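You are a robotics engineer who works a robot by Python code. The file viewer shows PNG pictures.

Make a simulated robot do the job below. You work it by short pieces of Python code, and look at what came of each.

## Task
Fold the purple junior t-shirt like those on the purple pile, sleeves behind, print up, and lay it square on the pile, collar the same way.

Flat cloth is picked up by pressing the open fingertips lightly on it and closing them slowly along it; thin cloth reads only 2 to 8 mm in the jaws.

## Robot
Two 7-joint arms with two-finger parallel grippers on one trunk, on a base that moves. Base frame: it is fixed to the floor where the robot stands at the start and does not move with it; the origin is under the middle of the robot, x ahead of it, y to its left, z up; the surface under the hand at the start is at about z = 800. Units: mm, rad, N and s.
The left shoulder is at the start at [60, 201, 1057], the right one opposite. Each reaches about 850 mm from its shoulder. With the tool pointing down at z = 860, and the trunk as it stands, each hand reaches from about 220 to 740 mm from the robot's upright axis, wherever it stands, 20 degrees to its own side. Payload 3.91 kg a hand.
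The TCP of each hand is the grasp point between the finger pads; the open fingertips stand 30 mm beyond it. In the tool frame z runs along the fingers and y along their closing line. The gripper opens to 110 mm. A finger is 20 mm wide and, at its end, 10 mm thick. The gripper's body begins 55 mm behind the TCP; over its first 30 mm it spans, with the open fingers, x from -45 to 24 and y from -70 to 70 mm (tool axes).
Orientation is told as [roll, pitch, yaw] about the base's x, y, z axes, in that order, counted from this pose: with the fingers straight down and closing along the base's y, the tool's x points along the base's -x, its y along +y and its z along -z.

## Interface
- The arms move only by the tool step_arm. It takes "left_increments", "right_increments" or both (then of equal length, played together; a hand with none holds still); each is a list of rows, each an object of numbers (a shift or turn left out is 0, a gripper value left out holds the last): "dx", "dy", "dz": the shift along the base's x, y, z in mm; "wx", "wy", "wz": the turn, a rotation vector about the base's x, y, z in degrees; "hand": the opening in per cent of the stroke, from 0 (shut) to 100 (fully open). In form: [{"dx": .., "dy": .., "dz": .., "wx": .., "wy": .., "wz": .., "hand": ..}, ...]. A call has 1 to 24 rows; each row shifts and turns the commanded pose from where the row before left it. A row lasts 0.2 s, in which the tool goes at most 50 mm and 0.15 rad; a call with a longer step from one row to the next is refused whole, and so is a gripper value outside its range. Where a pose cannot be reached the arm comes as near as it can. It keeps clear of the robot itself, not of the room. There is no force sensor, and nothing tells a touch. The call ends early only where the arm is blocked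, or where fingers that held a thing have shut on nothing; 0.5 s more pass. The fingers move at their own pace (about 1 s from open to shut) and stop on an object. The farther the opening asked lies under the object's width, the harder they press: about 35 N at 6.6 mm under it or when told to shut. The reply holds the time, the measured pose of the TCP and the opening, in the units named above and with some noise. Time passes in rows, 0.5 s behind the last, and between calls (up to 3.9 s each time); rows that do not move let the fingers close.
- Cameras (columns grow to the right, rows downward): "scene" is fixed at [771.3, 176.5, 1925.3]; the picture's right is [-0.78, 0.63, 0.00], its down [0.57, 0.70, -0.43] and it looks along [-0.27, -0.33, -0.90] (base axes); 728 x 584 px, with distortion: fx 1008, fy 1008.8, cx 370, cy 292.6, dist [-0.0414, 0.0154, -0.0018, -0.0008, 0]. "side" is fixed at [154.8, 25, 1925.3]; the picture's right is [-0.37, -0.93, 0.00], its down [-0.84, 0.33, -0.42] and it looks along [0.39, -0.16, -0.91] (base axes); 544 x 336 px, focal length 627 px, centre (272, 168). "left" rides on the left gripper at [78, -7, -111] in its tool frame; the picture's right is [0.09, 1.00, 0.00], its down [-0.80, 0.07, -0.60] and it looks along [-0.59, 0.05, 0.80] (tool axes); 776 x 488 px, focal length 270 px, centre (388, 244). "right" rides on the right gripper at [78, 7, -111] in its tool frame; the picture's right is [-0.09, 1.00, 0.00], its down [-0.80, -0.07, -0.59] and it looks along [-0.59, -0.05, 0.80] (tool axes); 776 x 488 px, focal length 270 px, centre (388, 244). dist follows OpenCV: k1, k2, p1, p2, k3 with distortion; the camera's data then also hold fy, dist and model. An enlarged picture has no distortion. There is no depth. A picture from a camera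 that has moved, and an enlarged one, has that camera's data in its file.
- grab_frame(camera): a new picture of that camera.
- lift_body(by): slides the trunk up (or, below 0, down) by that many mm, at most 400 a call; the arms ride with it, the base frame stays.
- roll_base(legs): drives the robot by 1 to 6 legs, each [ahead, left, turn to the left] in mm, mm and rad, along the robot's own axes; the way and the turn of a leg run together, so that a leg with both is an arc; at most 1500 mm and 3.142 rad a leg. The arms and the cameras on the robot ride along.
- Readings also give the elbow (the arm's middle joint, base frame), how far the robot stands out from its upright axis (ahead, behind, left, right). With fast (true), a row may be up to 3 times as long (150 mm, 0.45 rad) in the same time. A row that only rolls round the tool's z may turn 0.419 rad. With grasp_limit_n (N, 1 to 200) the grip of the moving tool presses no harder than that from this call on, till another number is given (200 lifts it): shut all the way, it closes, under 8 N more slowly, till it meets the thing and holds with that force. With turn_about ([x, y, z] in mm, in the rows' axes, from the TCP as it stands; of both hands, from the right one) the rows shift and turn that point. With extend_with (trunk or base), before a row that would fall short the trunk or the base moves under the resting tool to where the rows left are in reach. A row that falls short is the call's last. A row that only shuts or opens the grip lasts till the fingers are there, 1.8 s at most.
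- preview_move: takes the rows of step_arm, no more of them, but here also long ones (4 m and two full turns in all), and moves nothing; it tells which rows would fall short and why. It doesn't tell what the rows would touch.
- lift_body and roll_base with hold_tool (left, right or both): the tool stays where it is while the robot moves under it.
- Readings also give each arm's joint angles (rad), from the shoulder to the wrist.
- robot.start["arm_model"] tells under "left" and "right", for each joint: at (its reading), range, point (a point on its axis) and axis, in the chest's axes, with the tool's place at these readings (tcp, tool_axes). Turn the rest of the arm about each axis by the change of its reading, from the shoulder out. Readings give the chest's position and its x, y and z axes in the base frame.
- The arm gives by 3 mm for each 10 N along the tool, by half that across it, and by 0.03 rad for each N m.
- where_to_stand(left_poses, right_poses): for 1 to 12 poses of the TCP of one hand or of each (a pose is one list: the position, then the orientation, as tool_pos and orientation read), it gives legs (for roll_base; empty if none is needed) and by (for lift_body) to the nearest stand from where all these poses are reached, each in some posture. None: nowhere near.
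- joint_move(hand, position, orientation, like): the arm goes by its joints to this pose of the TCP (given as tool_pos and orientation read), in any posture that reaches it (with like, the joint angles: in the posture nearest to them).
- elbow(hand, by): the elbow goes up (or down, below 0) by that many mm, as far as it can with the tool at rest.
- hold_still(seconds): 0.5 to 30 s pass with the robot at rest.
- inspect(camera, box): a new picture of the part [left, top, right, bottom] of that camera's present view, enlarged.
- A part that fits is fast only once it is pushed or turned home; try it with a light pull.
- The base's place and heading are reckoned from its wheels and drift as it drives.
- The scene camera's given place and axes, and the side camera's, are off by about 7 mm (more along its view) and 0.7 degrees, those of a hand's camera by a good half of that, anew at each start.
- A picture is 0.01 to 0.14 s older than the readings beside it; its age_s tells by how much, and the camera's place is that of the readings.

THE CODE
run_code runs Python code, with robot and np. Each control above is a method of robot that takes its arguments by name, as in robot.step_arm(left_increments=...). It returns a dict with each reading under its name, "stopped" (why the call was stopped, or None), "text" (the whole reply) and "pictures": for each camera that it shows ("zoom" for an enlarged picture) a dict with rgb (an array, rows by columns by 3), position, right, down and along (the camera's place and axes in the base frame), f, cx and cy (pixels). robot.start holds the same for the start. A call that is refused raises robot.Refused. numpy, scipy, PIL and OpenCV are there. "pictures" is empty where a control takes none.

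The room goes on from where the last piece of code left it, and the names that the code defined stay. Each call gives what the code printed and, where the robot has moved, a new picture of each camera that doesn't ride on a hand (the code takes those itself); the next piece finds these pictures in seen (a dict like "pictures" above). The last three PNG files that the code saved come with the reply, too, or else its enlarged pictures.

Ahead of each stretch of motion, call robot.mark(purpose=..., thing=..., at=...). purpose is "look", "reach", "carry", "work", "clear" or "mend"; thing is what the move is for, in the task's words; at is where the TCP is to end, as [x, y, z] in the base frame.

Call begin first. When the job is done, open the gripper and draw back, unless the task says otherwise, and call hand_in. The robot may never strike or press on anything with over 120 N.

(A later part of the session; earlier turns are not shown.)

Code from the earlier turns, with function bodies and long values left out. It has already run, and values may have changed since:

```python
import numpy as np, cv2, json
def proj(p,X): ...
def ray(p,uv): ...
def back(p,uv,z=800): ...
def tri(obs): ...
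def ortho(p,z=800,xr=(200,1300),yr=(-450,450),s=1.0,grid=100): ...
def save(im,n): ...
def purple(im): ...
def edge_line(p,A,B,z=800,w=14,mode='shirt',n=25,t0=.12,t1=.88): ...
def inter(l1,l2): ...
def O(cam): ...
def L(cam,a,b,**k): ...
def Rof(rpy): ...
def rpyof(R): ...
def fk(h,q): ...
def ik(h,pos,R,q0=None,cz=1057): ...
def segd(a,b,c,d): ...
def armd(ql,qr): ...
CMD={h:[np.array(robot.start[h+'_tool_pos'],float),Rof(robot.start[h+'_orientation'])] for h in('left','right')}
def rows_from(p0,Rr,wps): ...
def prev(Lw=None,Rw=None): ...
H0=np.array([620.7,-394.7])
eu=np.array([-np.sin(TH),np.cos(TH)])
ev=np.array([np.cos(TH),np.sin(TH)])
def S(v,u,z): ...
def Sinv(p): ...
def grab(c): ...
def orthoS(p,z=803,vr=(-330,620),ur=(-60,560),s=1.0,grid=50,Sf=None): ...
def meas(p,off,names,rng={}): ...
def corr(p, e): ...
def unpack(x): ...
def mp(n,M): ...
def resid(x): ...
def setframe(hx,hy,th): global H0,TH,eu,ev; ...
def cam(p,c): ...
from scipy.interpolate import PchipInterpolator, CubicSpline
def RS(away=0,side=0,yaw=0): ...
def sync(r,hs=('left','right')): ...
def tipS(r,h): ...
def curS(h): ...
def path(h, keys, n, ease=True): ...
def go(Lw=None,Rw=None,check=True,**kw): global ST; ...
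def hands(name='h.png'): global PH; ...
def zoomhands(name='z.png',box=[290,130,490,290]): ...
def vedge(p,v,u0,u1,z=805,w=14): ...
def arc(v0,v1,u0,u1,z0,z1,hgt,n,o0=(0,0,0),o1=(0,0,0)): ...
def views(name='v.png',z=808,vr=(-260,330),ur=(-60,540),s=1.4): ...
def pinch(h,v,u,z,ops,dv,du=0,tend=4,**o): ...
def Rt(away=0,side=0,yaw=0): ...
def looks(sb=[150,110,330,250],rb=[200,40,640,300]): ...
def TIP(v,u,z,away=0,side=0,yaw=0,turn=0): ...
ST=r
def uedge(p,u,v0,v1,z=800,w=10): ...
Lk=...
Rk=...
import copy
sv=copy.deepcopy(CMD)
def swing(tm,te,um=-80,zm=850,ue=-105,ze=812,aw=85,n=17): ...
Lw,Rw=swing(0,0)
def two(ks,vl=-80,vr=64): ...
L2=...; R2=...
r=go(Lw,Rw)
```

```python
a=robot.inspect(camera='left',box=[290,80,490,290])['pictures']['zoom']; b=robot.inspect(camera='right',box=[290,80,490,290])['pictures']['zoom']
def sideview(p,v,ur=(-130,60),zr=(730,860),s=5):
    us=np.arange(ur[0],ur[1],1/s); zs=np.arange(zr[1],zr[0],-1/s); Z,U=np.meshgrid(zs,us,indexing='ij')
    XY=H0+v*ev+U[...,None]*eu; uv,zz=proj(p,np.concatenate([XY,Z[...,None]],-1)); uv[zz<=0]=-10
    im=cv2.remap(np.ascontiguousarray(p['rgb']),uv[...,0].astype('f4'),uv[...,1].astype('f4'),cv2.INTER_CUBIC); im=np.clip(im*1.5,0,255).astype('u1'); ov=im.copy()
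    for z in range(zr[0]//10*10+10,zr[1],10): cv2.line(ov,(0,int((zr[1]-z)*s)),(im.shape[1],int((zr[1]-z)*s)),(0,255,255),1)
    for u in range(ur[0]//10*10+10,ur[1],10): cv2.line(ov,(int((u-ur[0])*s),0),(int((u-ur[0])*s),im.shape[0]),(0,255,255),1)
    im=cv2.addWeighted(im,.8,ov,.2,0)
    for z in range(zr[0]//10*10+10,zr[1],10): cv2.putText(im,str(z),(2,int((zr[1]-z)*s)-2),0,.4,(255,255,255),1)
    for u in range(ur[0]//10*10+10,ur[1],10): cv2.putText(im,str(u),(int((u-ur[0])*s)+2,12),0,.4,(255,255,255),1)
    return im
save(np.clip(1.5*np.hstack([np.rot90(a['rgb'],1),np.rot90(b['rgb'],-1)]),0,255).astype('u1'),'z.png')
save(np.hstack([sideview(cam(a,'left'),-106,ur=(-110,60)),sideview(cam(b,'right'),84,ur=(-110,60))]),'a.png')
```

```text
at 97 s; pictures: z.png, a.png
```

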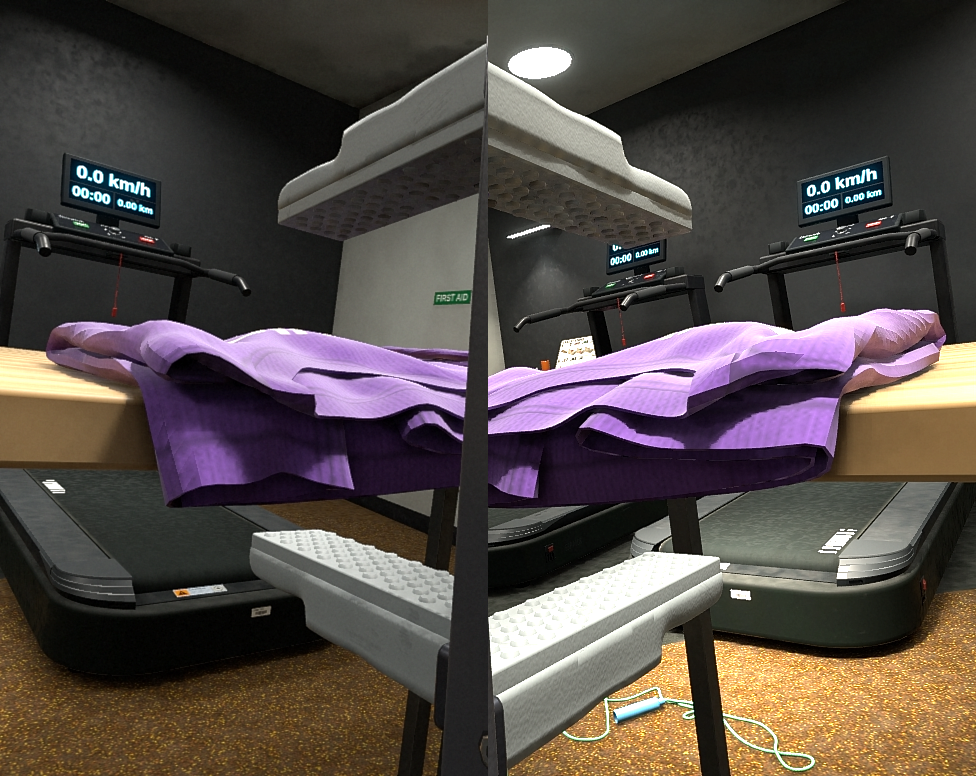

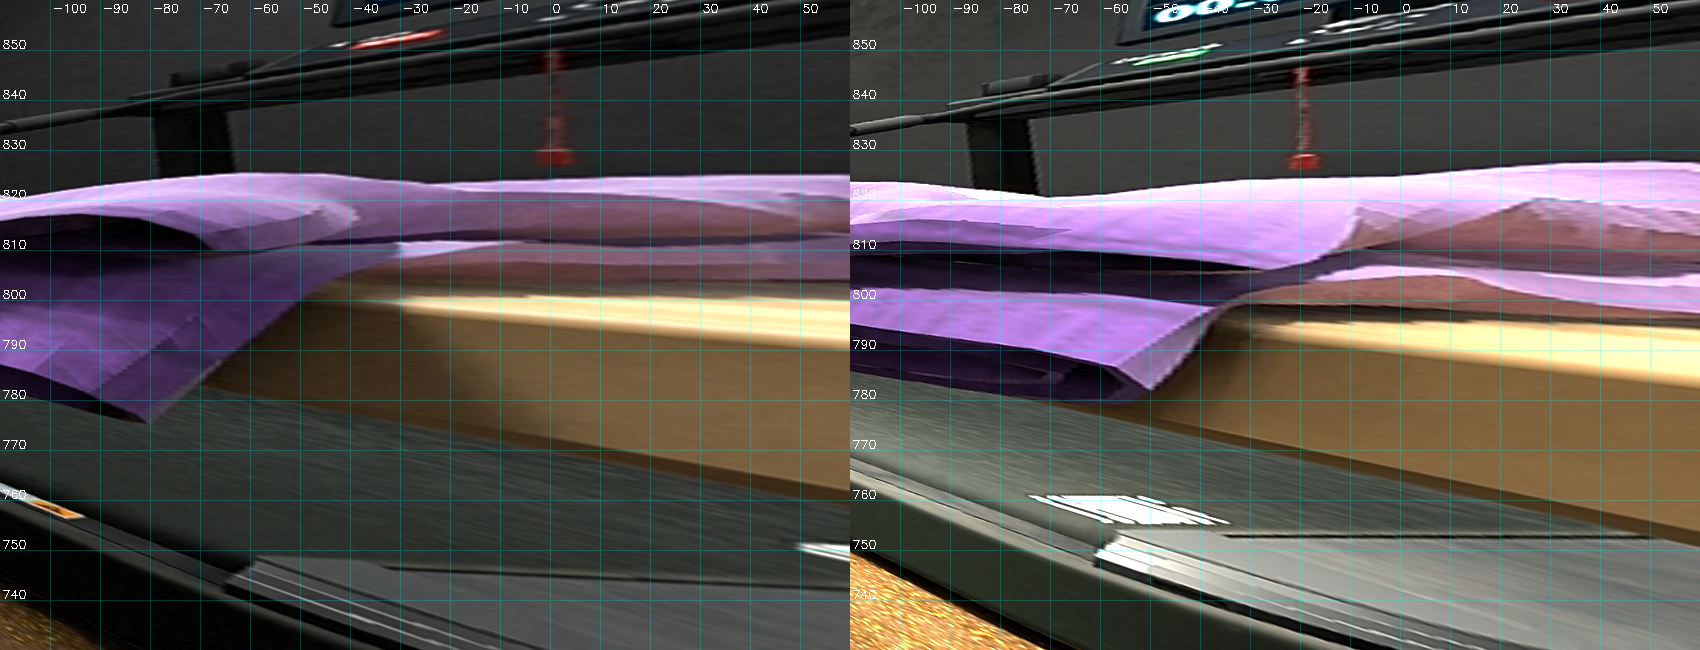

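```python
ks=[(-96,807,86,85),(-78,803,None,86),(-58,802,None,87),(-45,802,None,87),(-44,802,74,87),(-45,802,62,87),(-49,803,52,87),(-55,806,44,87),(-59,809,38,87),(-60,813,None,87),(-56,816,None,87),(-48,817,None,87),(-42,817,None,87),(-40,817,None,87)]
Lw=[(*TIP(-83-min(i,3),u,z,aw,0,-90),op) for i,(u,z,op,aw) in enumerate(ks)]
Rw=[(*TIP(66+min(i,3),u-1.5,z,aw,0,90),op) for i,(u,z,op,aw) in enumerate(ks)]
robot.mark(purpose='reach',thing='collar end of the folded t-shirt',at=Lw[-1][0].tolist())
r=go(Lw,Rw); print(r['left_joint angles'],r['right_joint angles'])
def sidezoom(name='z.png',box=[290,80,490,290]):
    a=robot.inspect(camera='left',box=box)['pictures']['zoom']; b=robot.inspect(camera='right',box=box)['pictures']['zoom']
    save(cv2.resize(np.clip(1.4*np.hstack([np.rot90(a['rgb'],1),np.rot90(b['rgb'],-1)]),0,255).astype('u1'),None,fx=1.4,fy=1.4,interpolation=cv2.INTER_CUBIC),name); return a,b
a,b=sidezoom()
views(vr=(-200,200),ur=(-150,220),s=2.1,z=815);
```

```text
t 100.3 stopped None {"left joints allow a turn about the tool's z of": [0.0, -6.109], "right joints allow a turn about the tool's z of": [1.571, -0.175]} | l tip [-85.7 -39.4 816.8] cmd [-86. -40. 817.] open 38.2 | r tip [ 68.6 -41.5 817.3] cmd [ 69.  -41.5 817. ] open 38.2
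[-0.286, 1.461, -0.106, 2.016, 0.29, -1.812, -1.723] [-0.721, 1.588, -0.447, 2.018, -2.506, 1.602, 1.845]
at 100 s; pictures: scene, side, z.png, v.png
```

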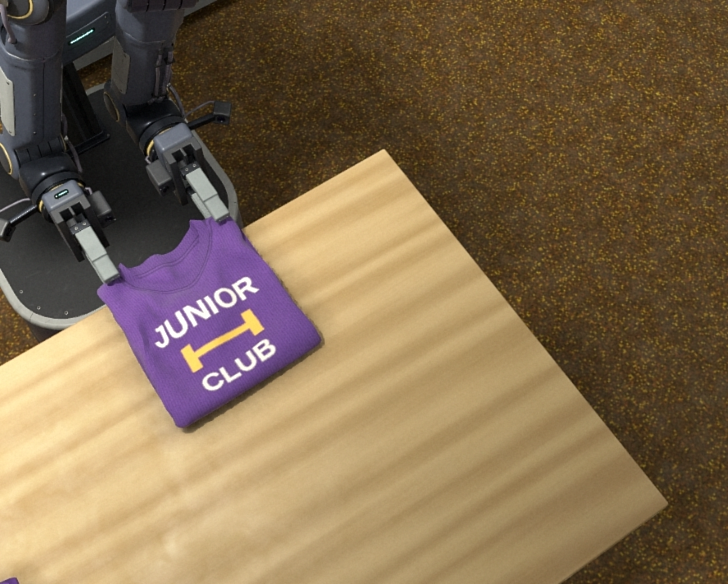

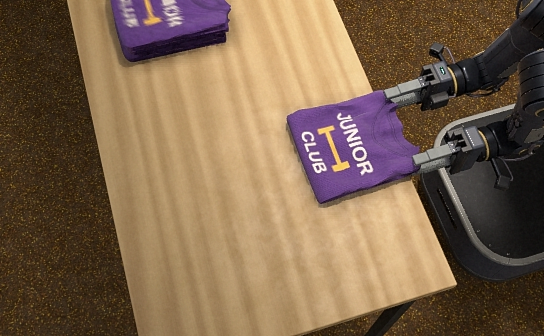

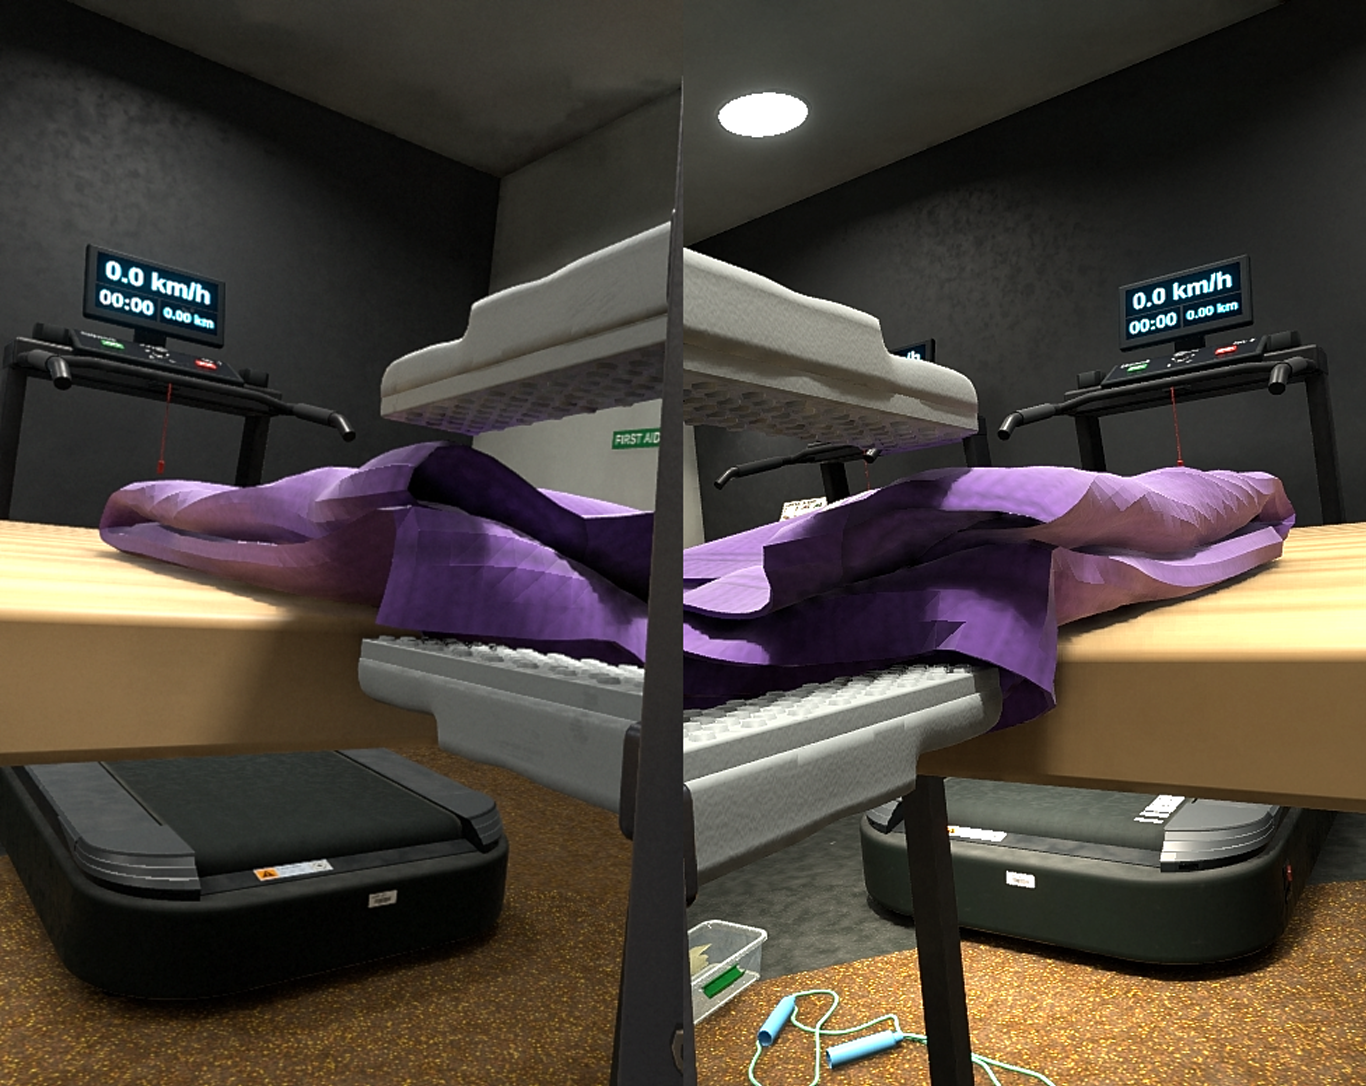

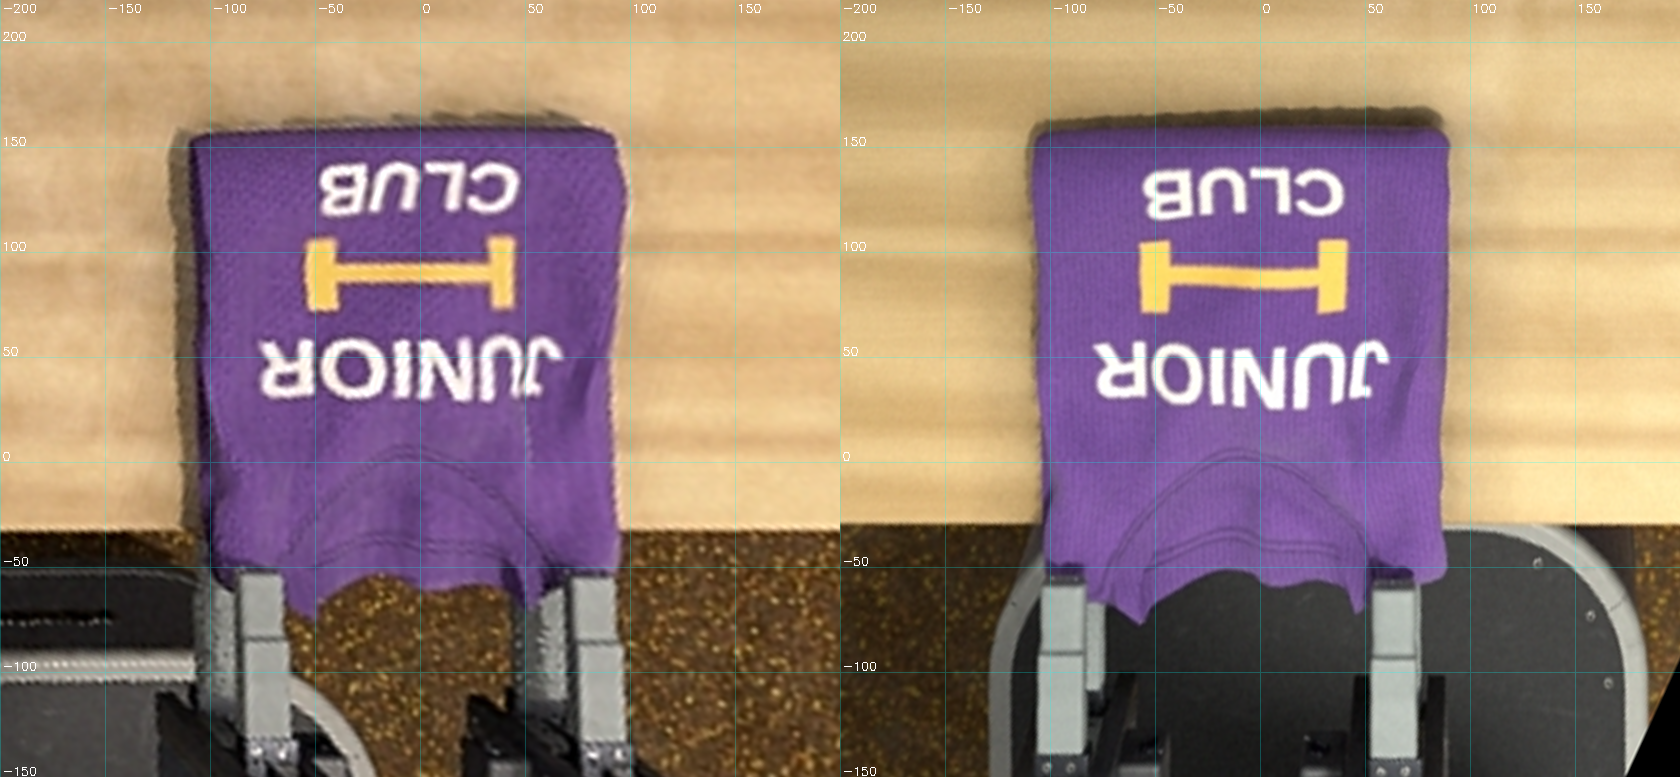

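```python
ks=[(-44,818),(-51,819),(-59,820),(-66,820),(-70,820)]
Lw=[(*TIP(-86,u,z,87,0,-90),None) for u,z in ks]; Rw=[(*TIP(69,u-1.5,z,87,0,90),None) for u,z in ks]
robot.mark(purpose='mend',thing='arched hem of the t-shirt',at=Lw[-1][0].tolist())
r=go(Lw,Rw)
a,b=sidezoom()
c=robot.inspect(camera='scene',box=[70,180,290,350])['pictures']['zoom']; save(np.clip(c['rgb']*1.3,0,255).astype('u1'),'b.png')
```

```text
t 101.7 stopped None {"left joints allow a turn about the tool's z of": [0.0, -6.109], "right joints allow a turn about the tool's z of": [1.571, 0.0]} | l tip [-86.  -69.7 820.4] cmd [-86. -70. 820.] open 38.2 | r tip [ 69.2 -71.2 820.1] cmd [ 69.  -71.5 820. ] open 38.2
at 102 s; pictures: scene, side, z.png, b.png
```

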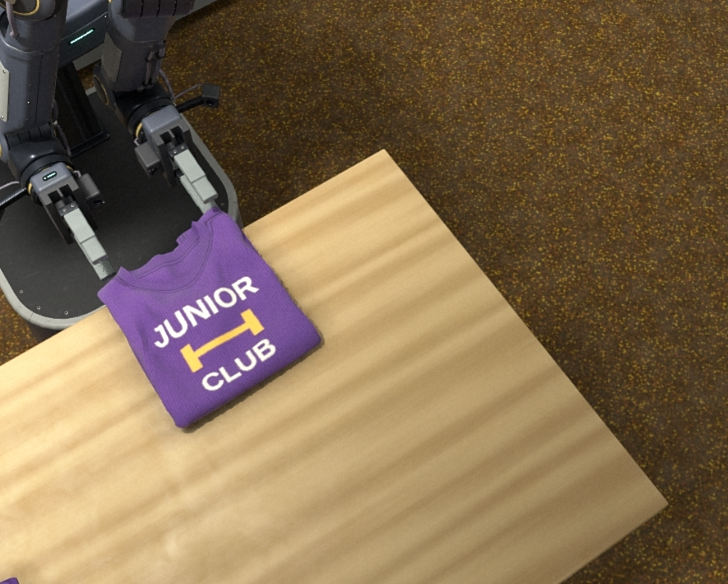

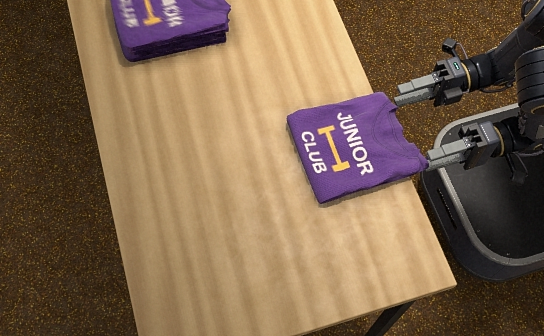

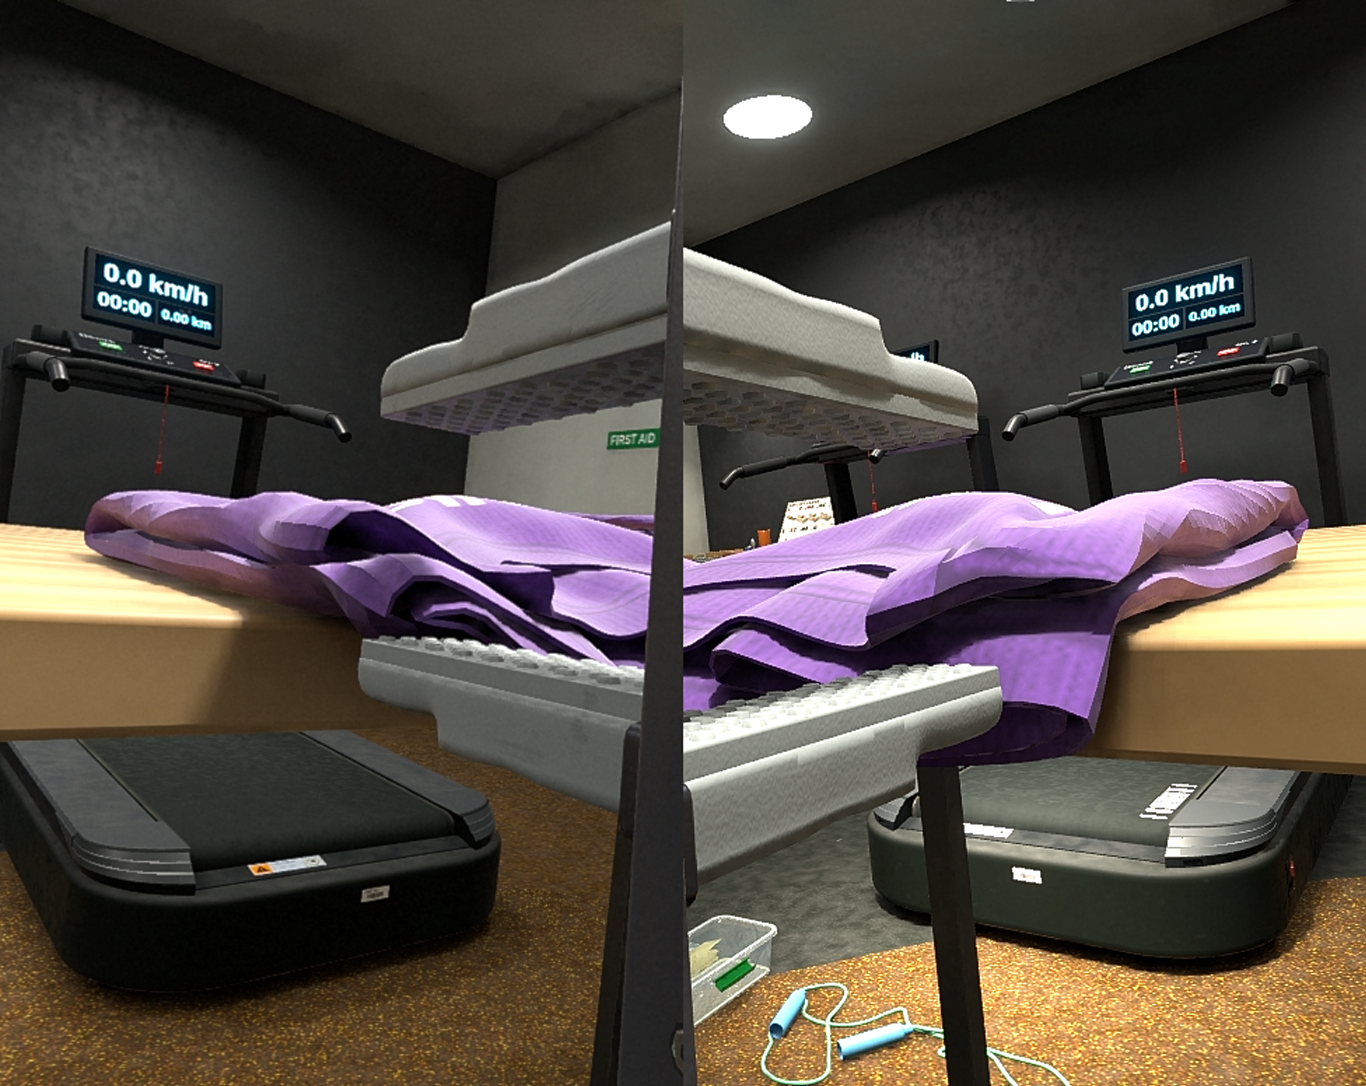

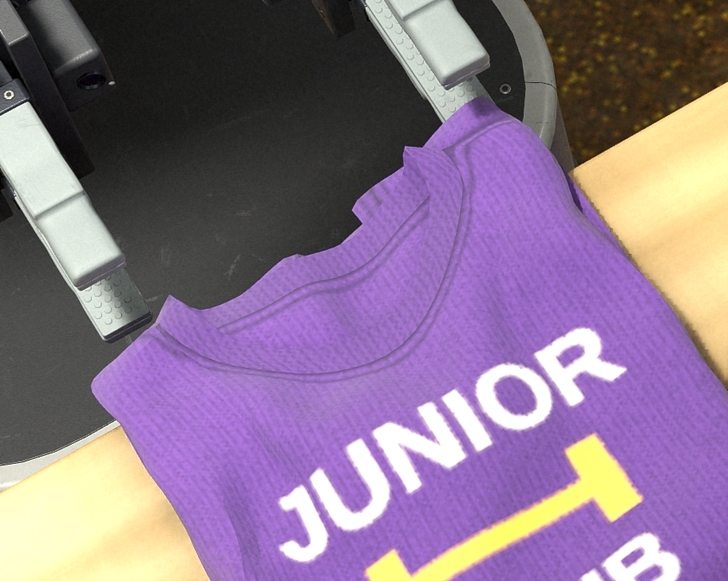

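```python
Rk=[((69,-73,812),56),((69,-72,804),72),((69,-62,801),78),((69,-46,800.5),None),((69,-32,800.5),None),((69,-28,801),None),((69,-28,806),None),((69,-31,811),None),((69,-39,814),None),((69,-46,818),None),((69,-53,824),None),((69,-58,829),72),((69,-61,829),62),((69,-61,825),50),((69,-60,820),40),((63,-57,819),None),((73,-54,819),None),((63,-51,819),None),((73,-48,819),None),((63,-45,819),None),((72,-42.5,819),None),((68,-41.5,819),None)]
Lk=[(-86,-70,820)]*9+[(-81,-68,819),(-90,-65,818.5),(-81,-62,818),(-90,-59,818),(-81,-56,818),(-90,-53,818),(-81,-50,818),(-90,-47,818),(-81,-44,818),(-89,-41.5,818),(-85,-40,818),(-85,-40,818),(-85,-40,818)]
Lw=[(*TIP(*k,87,0,-90),None) for k in Lk]; Rw=[(*TIP(*k,87,0,90),op) for k,op in Rk]
robot.mark(purpose='mend',thing='drooping hem of the t-shirt',at=Rw[-1][0].tolist())
r=go(Lw,Rw)
a,b=sidezoom()
c=robot.inspect(camera='scene',box=[70,180,290,350])['pictures']['zoom']; save(np.clip(c['rgb']*1.3,0,255).astype('u1'),'b.png')
```

```text
t 106.9 stopped None {"left joints allow a turn about the tool's z of": [0.0, -6.109], "right joints allow a turn about the tool's z of": [1.571, -0.175]} | l tip [-85.4 -40.5 818.2] cmd [-85. -40. 818.] open 38.2 | r tip [ 67.6 -40.9 819.1] cmd [ 68.  -41.5 819. ] open 40.2
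at 107 s; pictures: scene, side, z.png, b.png
```

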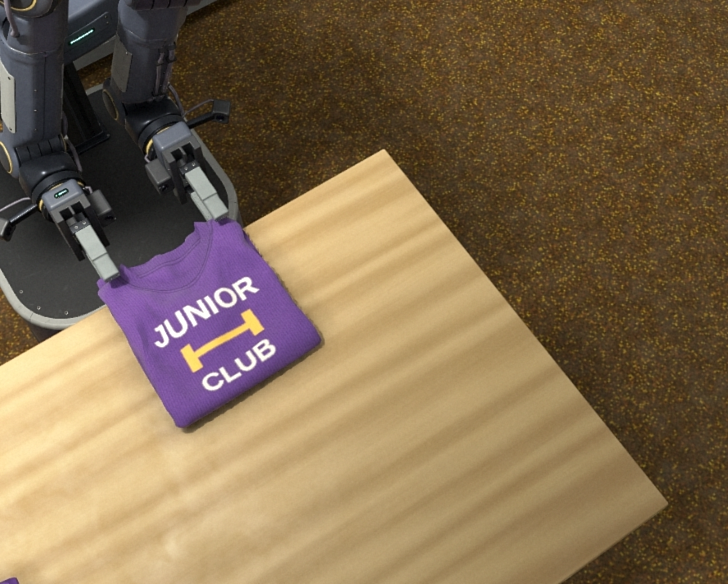

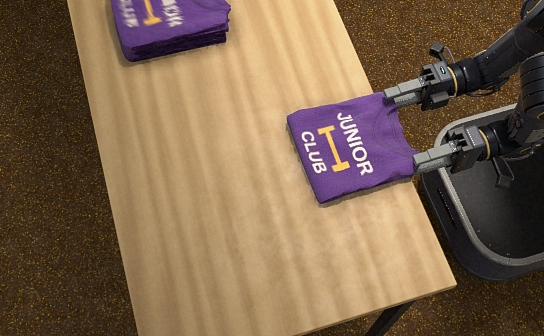

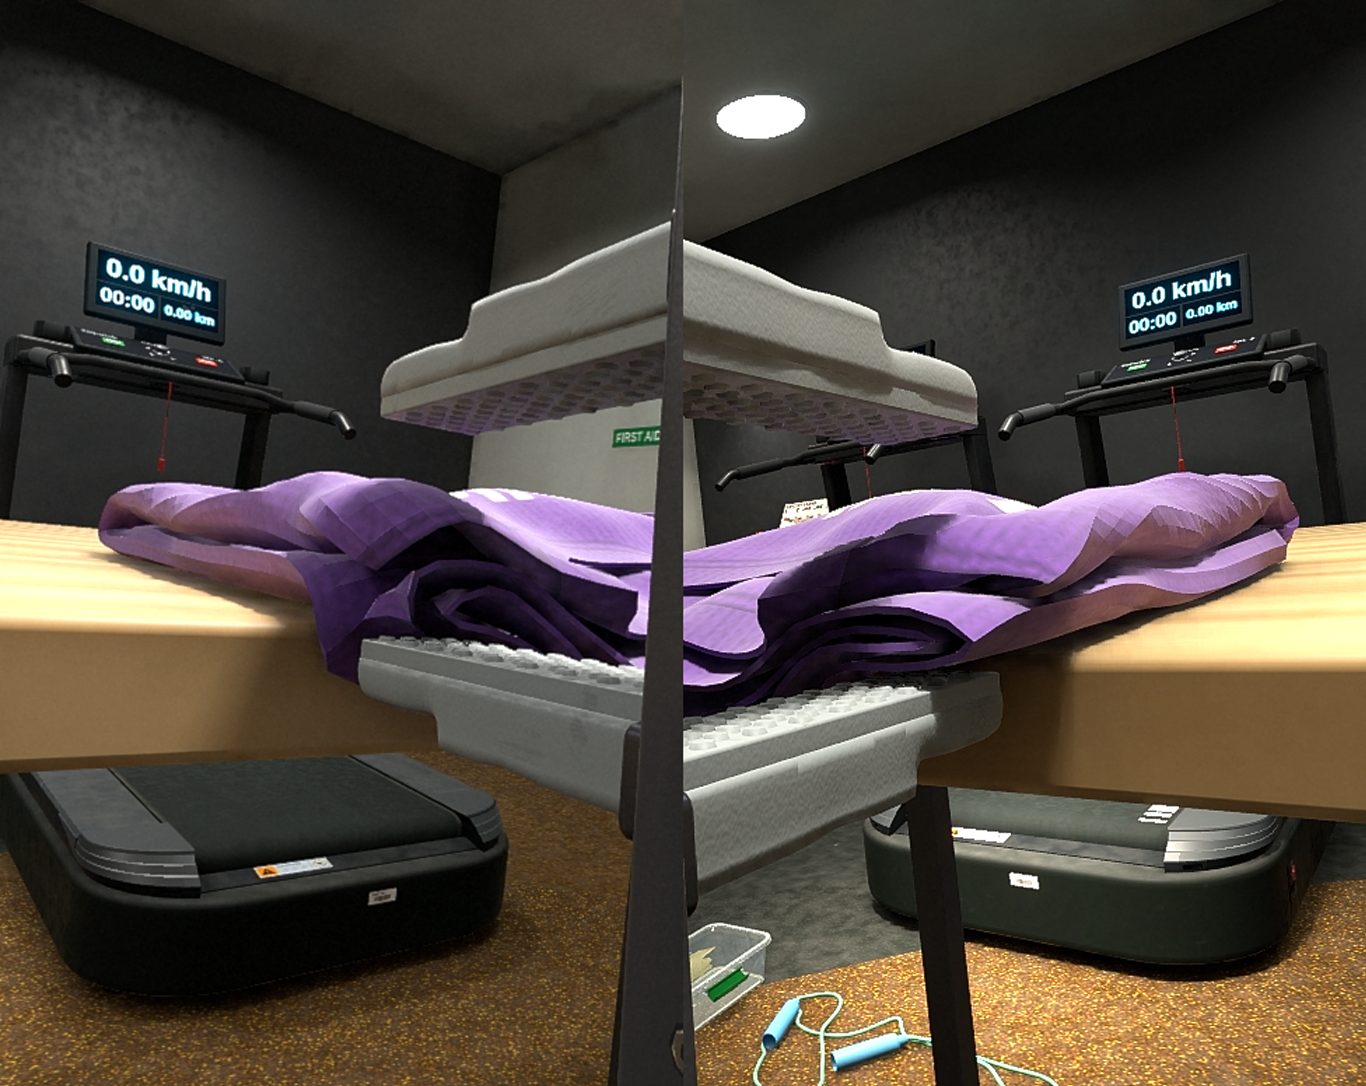

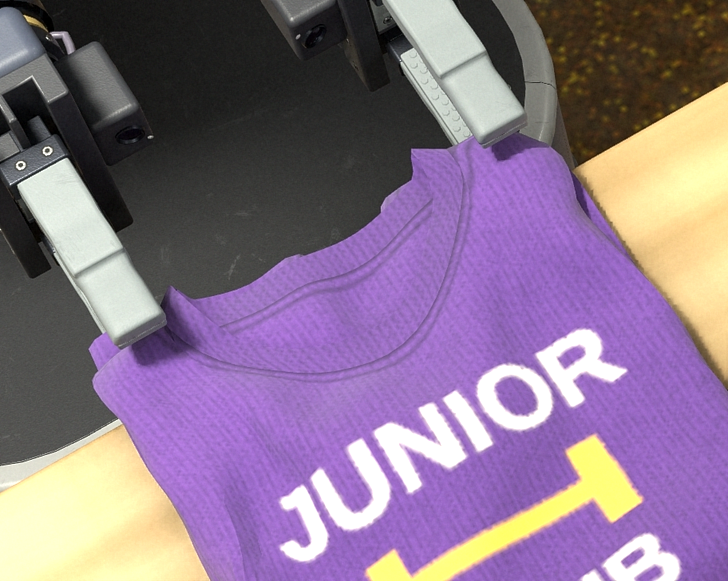

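```python
Lk=[((-85,-50,817),None),((-85,-62,812),56),((-85,-68,804),72),((-85,-62,800),78),((-85,-46,799),None),((-85,-31,799),None),((-85,-26,800),None),((-85,-26,805),None),((-85,-29.5,811),None),((-85,-37.5,814),None),((-85,-44.5,818),None),((-85,-51.5,824),None),((-85,-56.5,829),72),((-85,-59.5,829),62),((-85,-59.5,825),50),((-85,-58.5,820),40),((-80,-55.5,819),None),((-89,-52.5,819),None),((-80,-49.5,819),None),((-89,-46.5,819),None),((-80,-43.5,819),None),((-88,-41,819),None),((-85,-39.5,819),None)]
Lw=[(*TIP(*k,87,0,-90),op) for k,op in Lk]
robot.mark(purpose='mend',thing='pleated hem of the t-shirt',at=Lw[-1][0].tolist())
r=go(Lw,None)
a,b=sidezoom()
c=robot.inspect(camera='scene',box=[70,180,290,350])['pictures']['zoom']; save(np.clip(c['rgb']*1.3,0,255).astype('u1'),'b.png')
```

```text
t 111.8 stopped None {"left joints allow a turn about the tool's z of": [0.0, -6.109]} | l tip [-85.9 -39.4 819.2] cmd [-85.  -39.5 819. ] open 39.8 | r tip [ 67.6 -41.  819. ] cmd [ 68.  -41.5 819. ] open 40.2
at 112 s; pictures: scene, side, z.png, b.png
```

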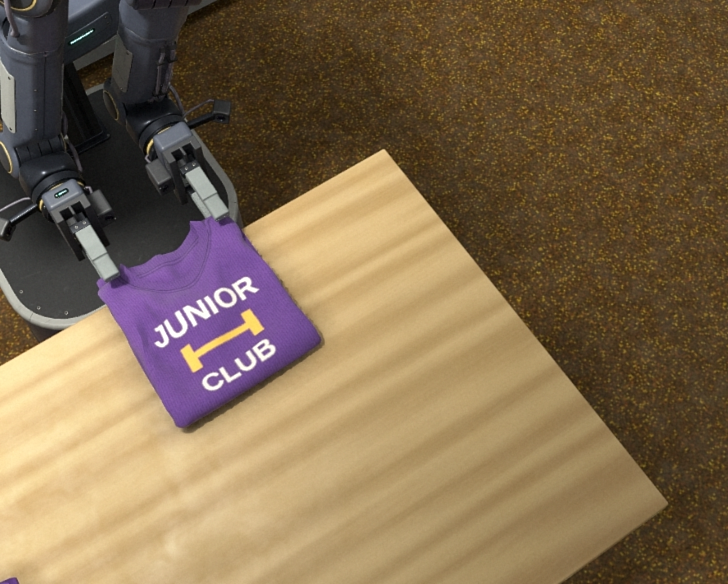

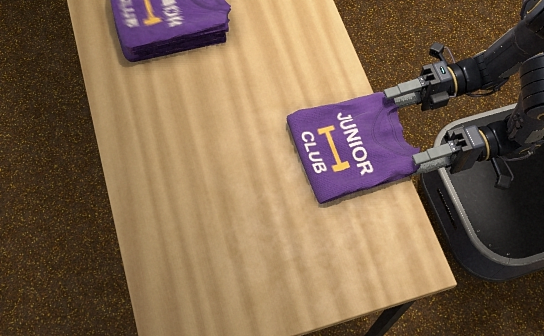

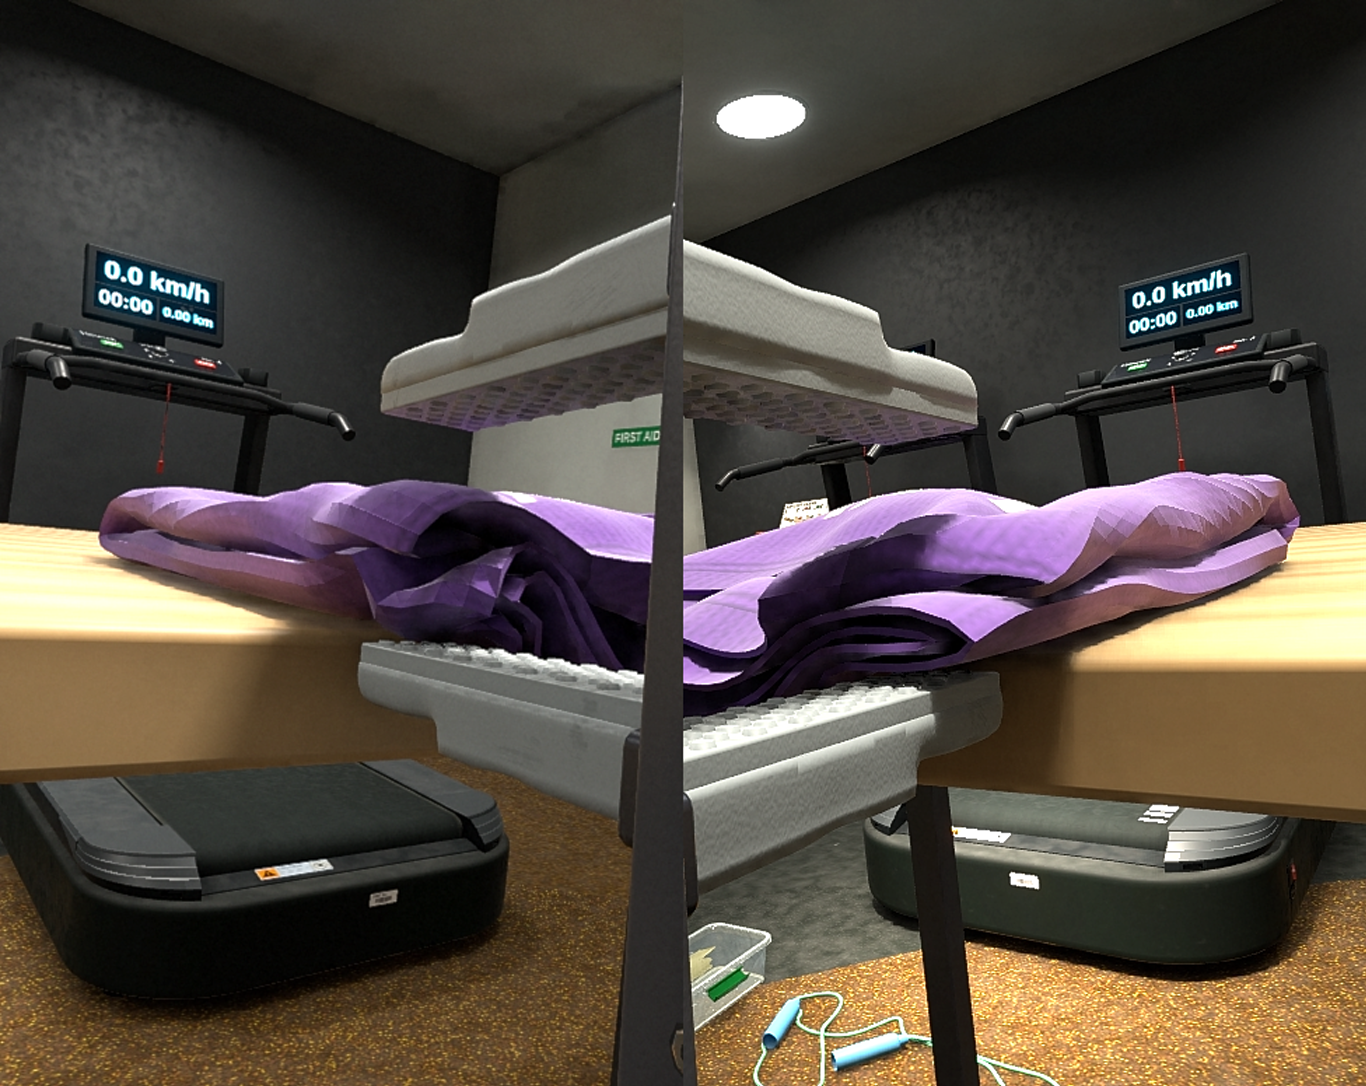

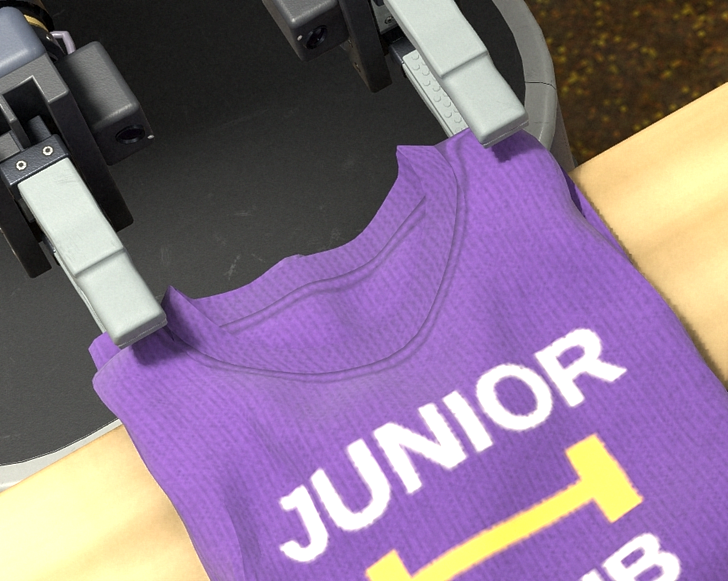

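```python
ks=[(817,33),(813.5,26),(810,19),(806.5,13),(805,0),(804.5,None),(804.5,None),(804.5,None)]
Lw=[(*TIP(-85,-39.5,z,87,0,-90),op) for z,op in ks]; Rw=[(*TIP(68,-41,z,87,0,90),op) for z,op in ks]
robot.mark(purpose='reach',thing='collar end of the folded t-shirt',at=Lw[-1][0].tolist())
r=go(Lw,Rw,grasp_limit_n=30)
a,b=sidezoom()
def two(ks,vl=-85,vr=68,dl=.7): return [(*TIP(vl,u+dl,z,aw,0,-90),None) for u,z,aw in ks],[(*TIP(vr,u-dl,z,aw,0,90),None) for u,z,aw in ks]
for aw in (85,80,75):
    print(aw,prev(*two([(-38,850,86),(0,920,aw),(70,985,aw),(150,1030,aw),(200,1070,aw),(232,1100,aw),(232,1025,aw),(150,1000,aw),(60,940,78),(10,890,75),(-5,876,75),(-60,885,75)]))[:400])
```

```text
t 113.9 stopped None {"left joints allow a turn about the tool's z of": [0.0, -6.109], "right joints allow a turn about the tool's z of": [1.571, -0.175]} | l tip [-85.  -39.5 804.8] cmd [-85.  -39.5 804.5] open 5.4 | r tip [ 67.4 -40.2 804.6] cmd [ 68.  -41.  804.5] open 5.6
85 every row is in reach
80 every row is in reach
75 every row is in reach
at 114 s; pictures: scene, side, z.png
```

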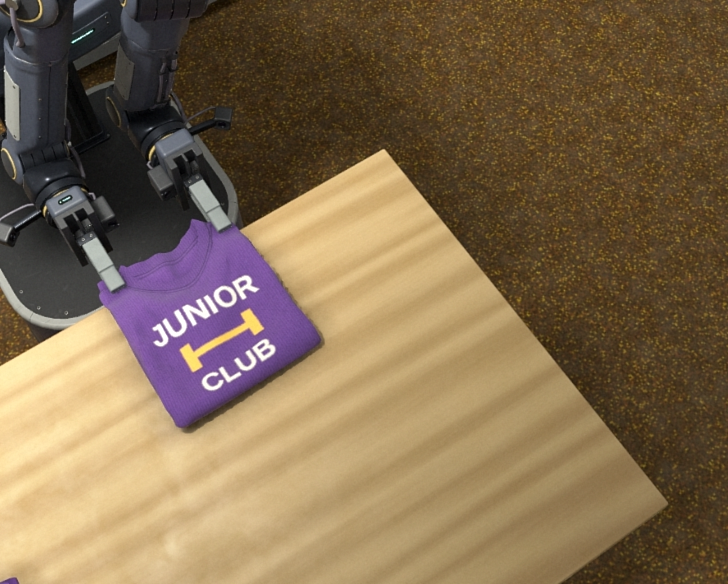

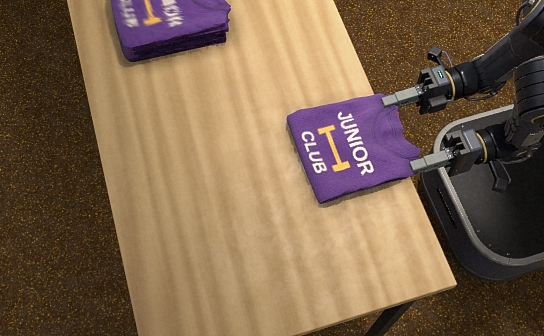

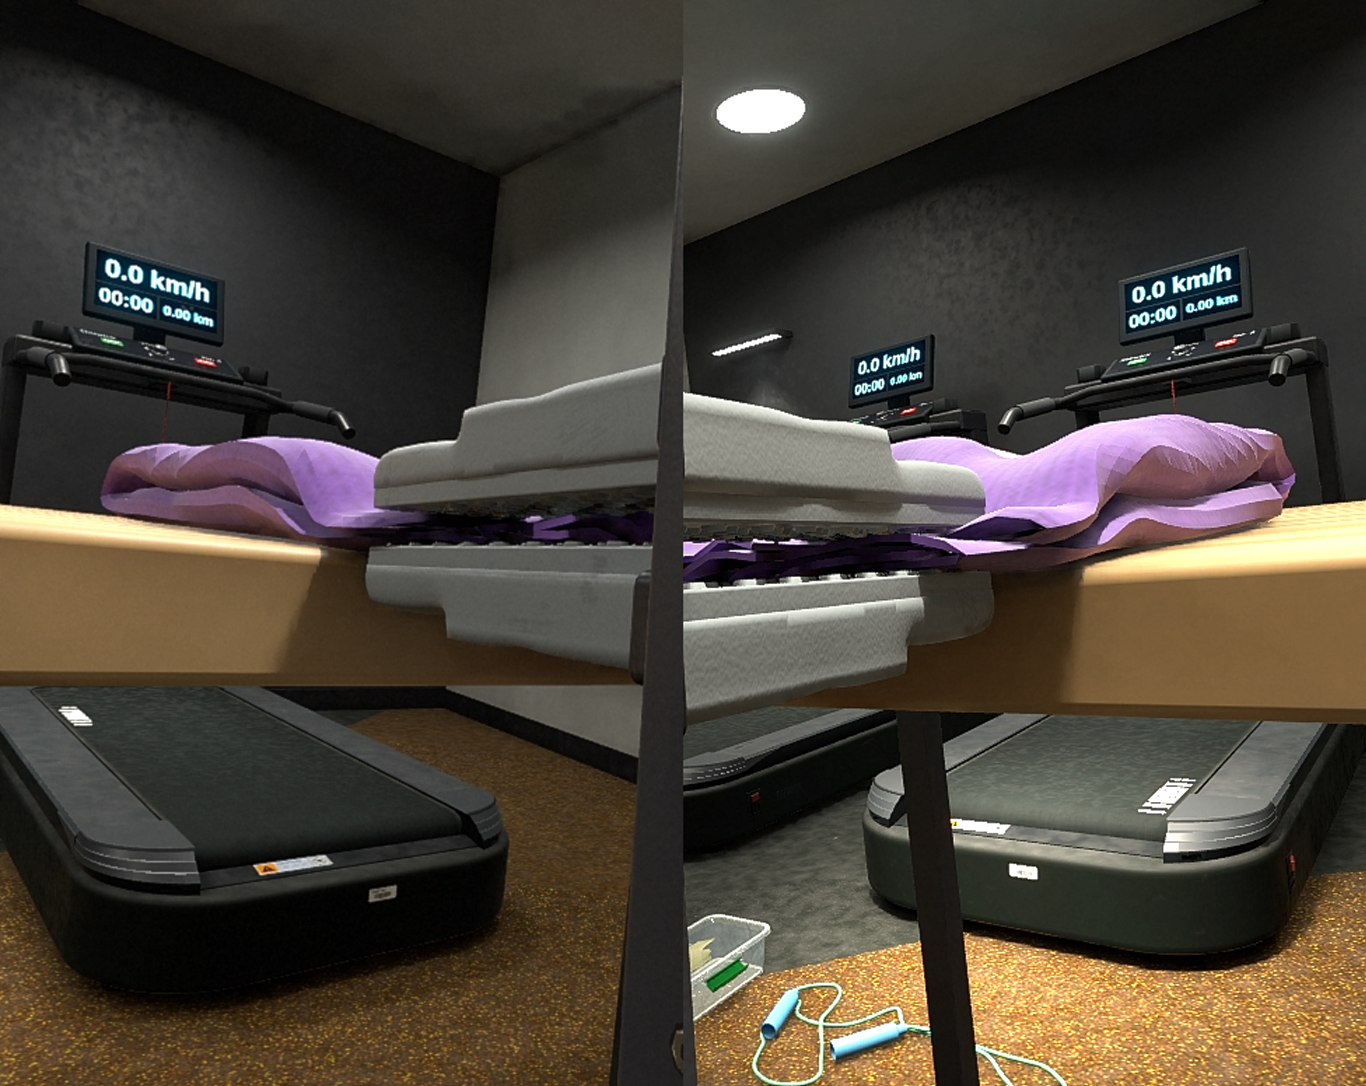

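```python
def curve(keys,n,ease=.5):
    K=np.array(keys,float); d=np.r_[0,np.cumsum(np.linalg.norm(np.diff(K[:,:2],axis=0),axis=1))]; f=PchipInterpolator(d/d[-1],K)
    s=np.arange(1,n+1)/n; s=(1-ease)*s+ease*(0.5-0.5*np.cos(np.pi*s)); return [tuple(x) for x in f(np.clip(s,0,1))]
ks=curve([(-40,804.5,87),(-38,840,85),(-15,900,81),(35,958,78),(100,1000,76),(150,1035,75),(195,1075,75),(225,1098,75)],20,.7)
Lw,Rw=two(ks)
robot.mark(purpose='carry',thing='folded t-shirt to the purple pile',at=TIP(340,236,876,75,0,-90)[0].tolist())
r=go(Lw,Rw); print(r['left_joint angles'],r['right_joint angles'])
hands()
c=robot.inspect(camera='scene',box=[100,250,480,584])['pictures']['zoom']; save(np.clip(c['rgb']*1.3,0,255).astype('u1'),'b.png')
d=robot.inspect(camera='side',box=[200,60,400,220])['pictures']['zoom']; save(cv2.resize(np.clip(d['rgb']*1.3,0,255).astype('u1'),None,fx=2,fy=2,interpolation=cv2.INTER_CUBIC),'c.png')
```

```text
t 118.9 stopped None {"left joints allow a turn about the tool's z of": [2.793, -6.283], "right joints allow a turn about the tool's z of": [3.665, -4.712]} | l tip [ -85.5  226.1 1098.2] cmd [ -85.   225.7 1098. ] open 5.4 | r tip [  67.3  224.9 1097.2] cmd [  68.   224.3 1098. ] open 5.6
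[-0.403, 0.885, -0.199, 1.243, 0.932, -0.387, -2.58] [-0.696, 1.007, -0.759, 1.251, -2.51, 0.19, 1.265]
at 120 s; pictures: scene, side, h.png, b.png, c.png
```

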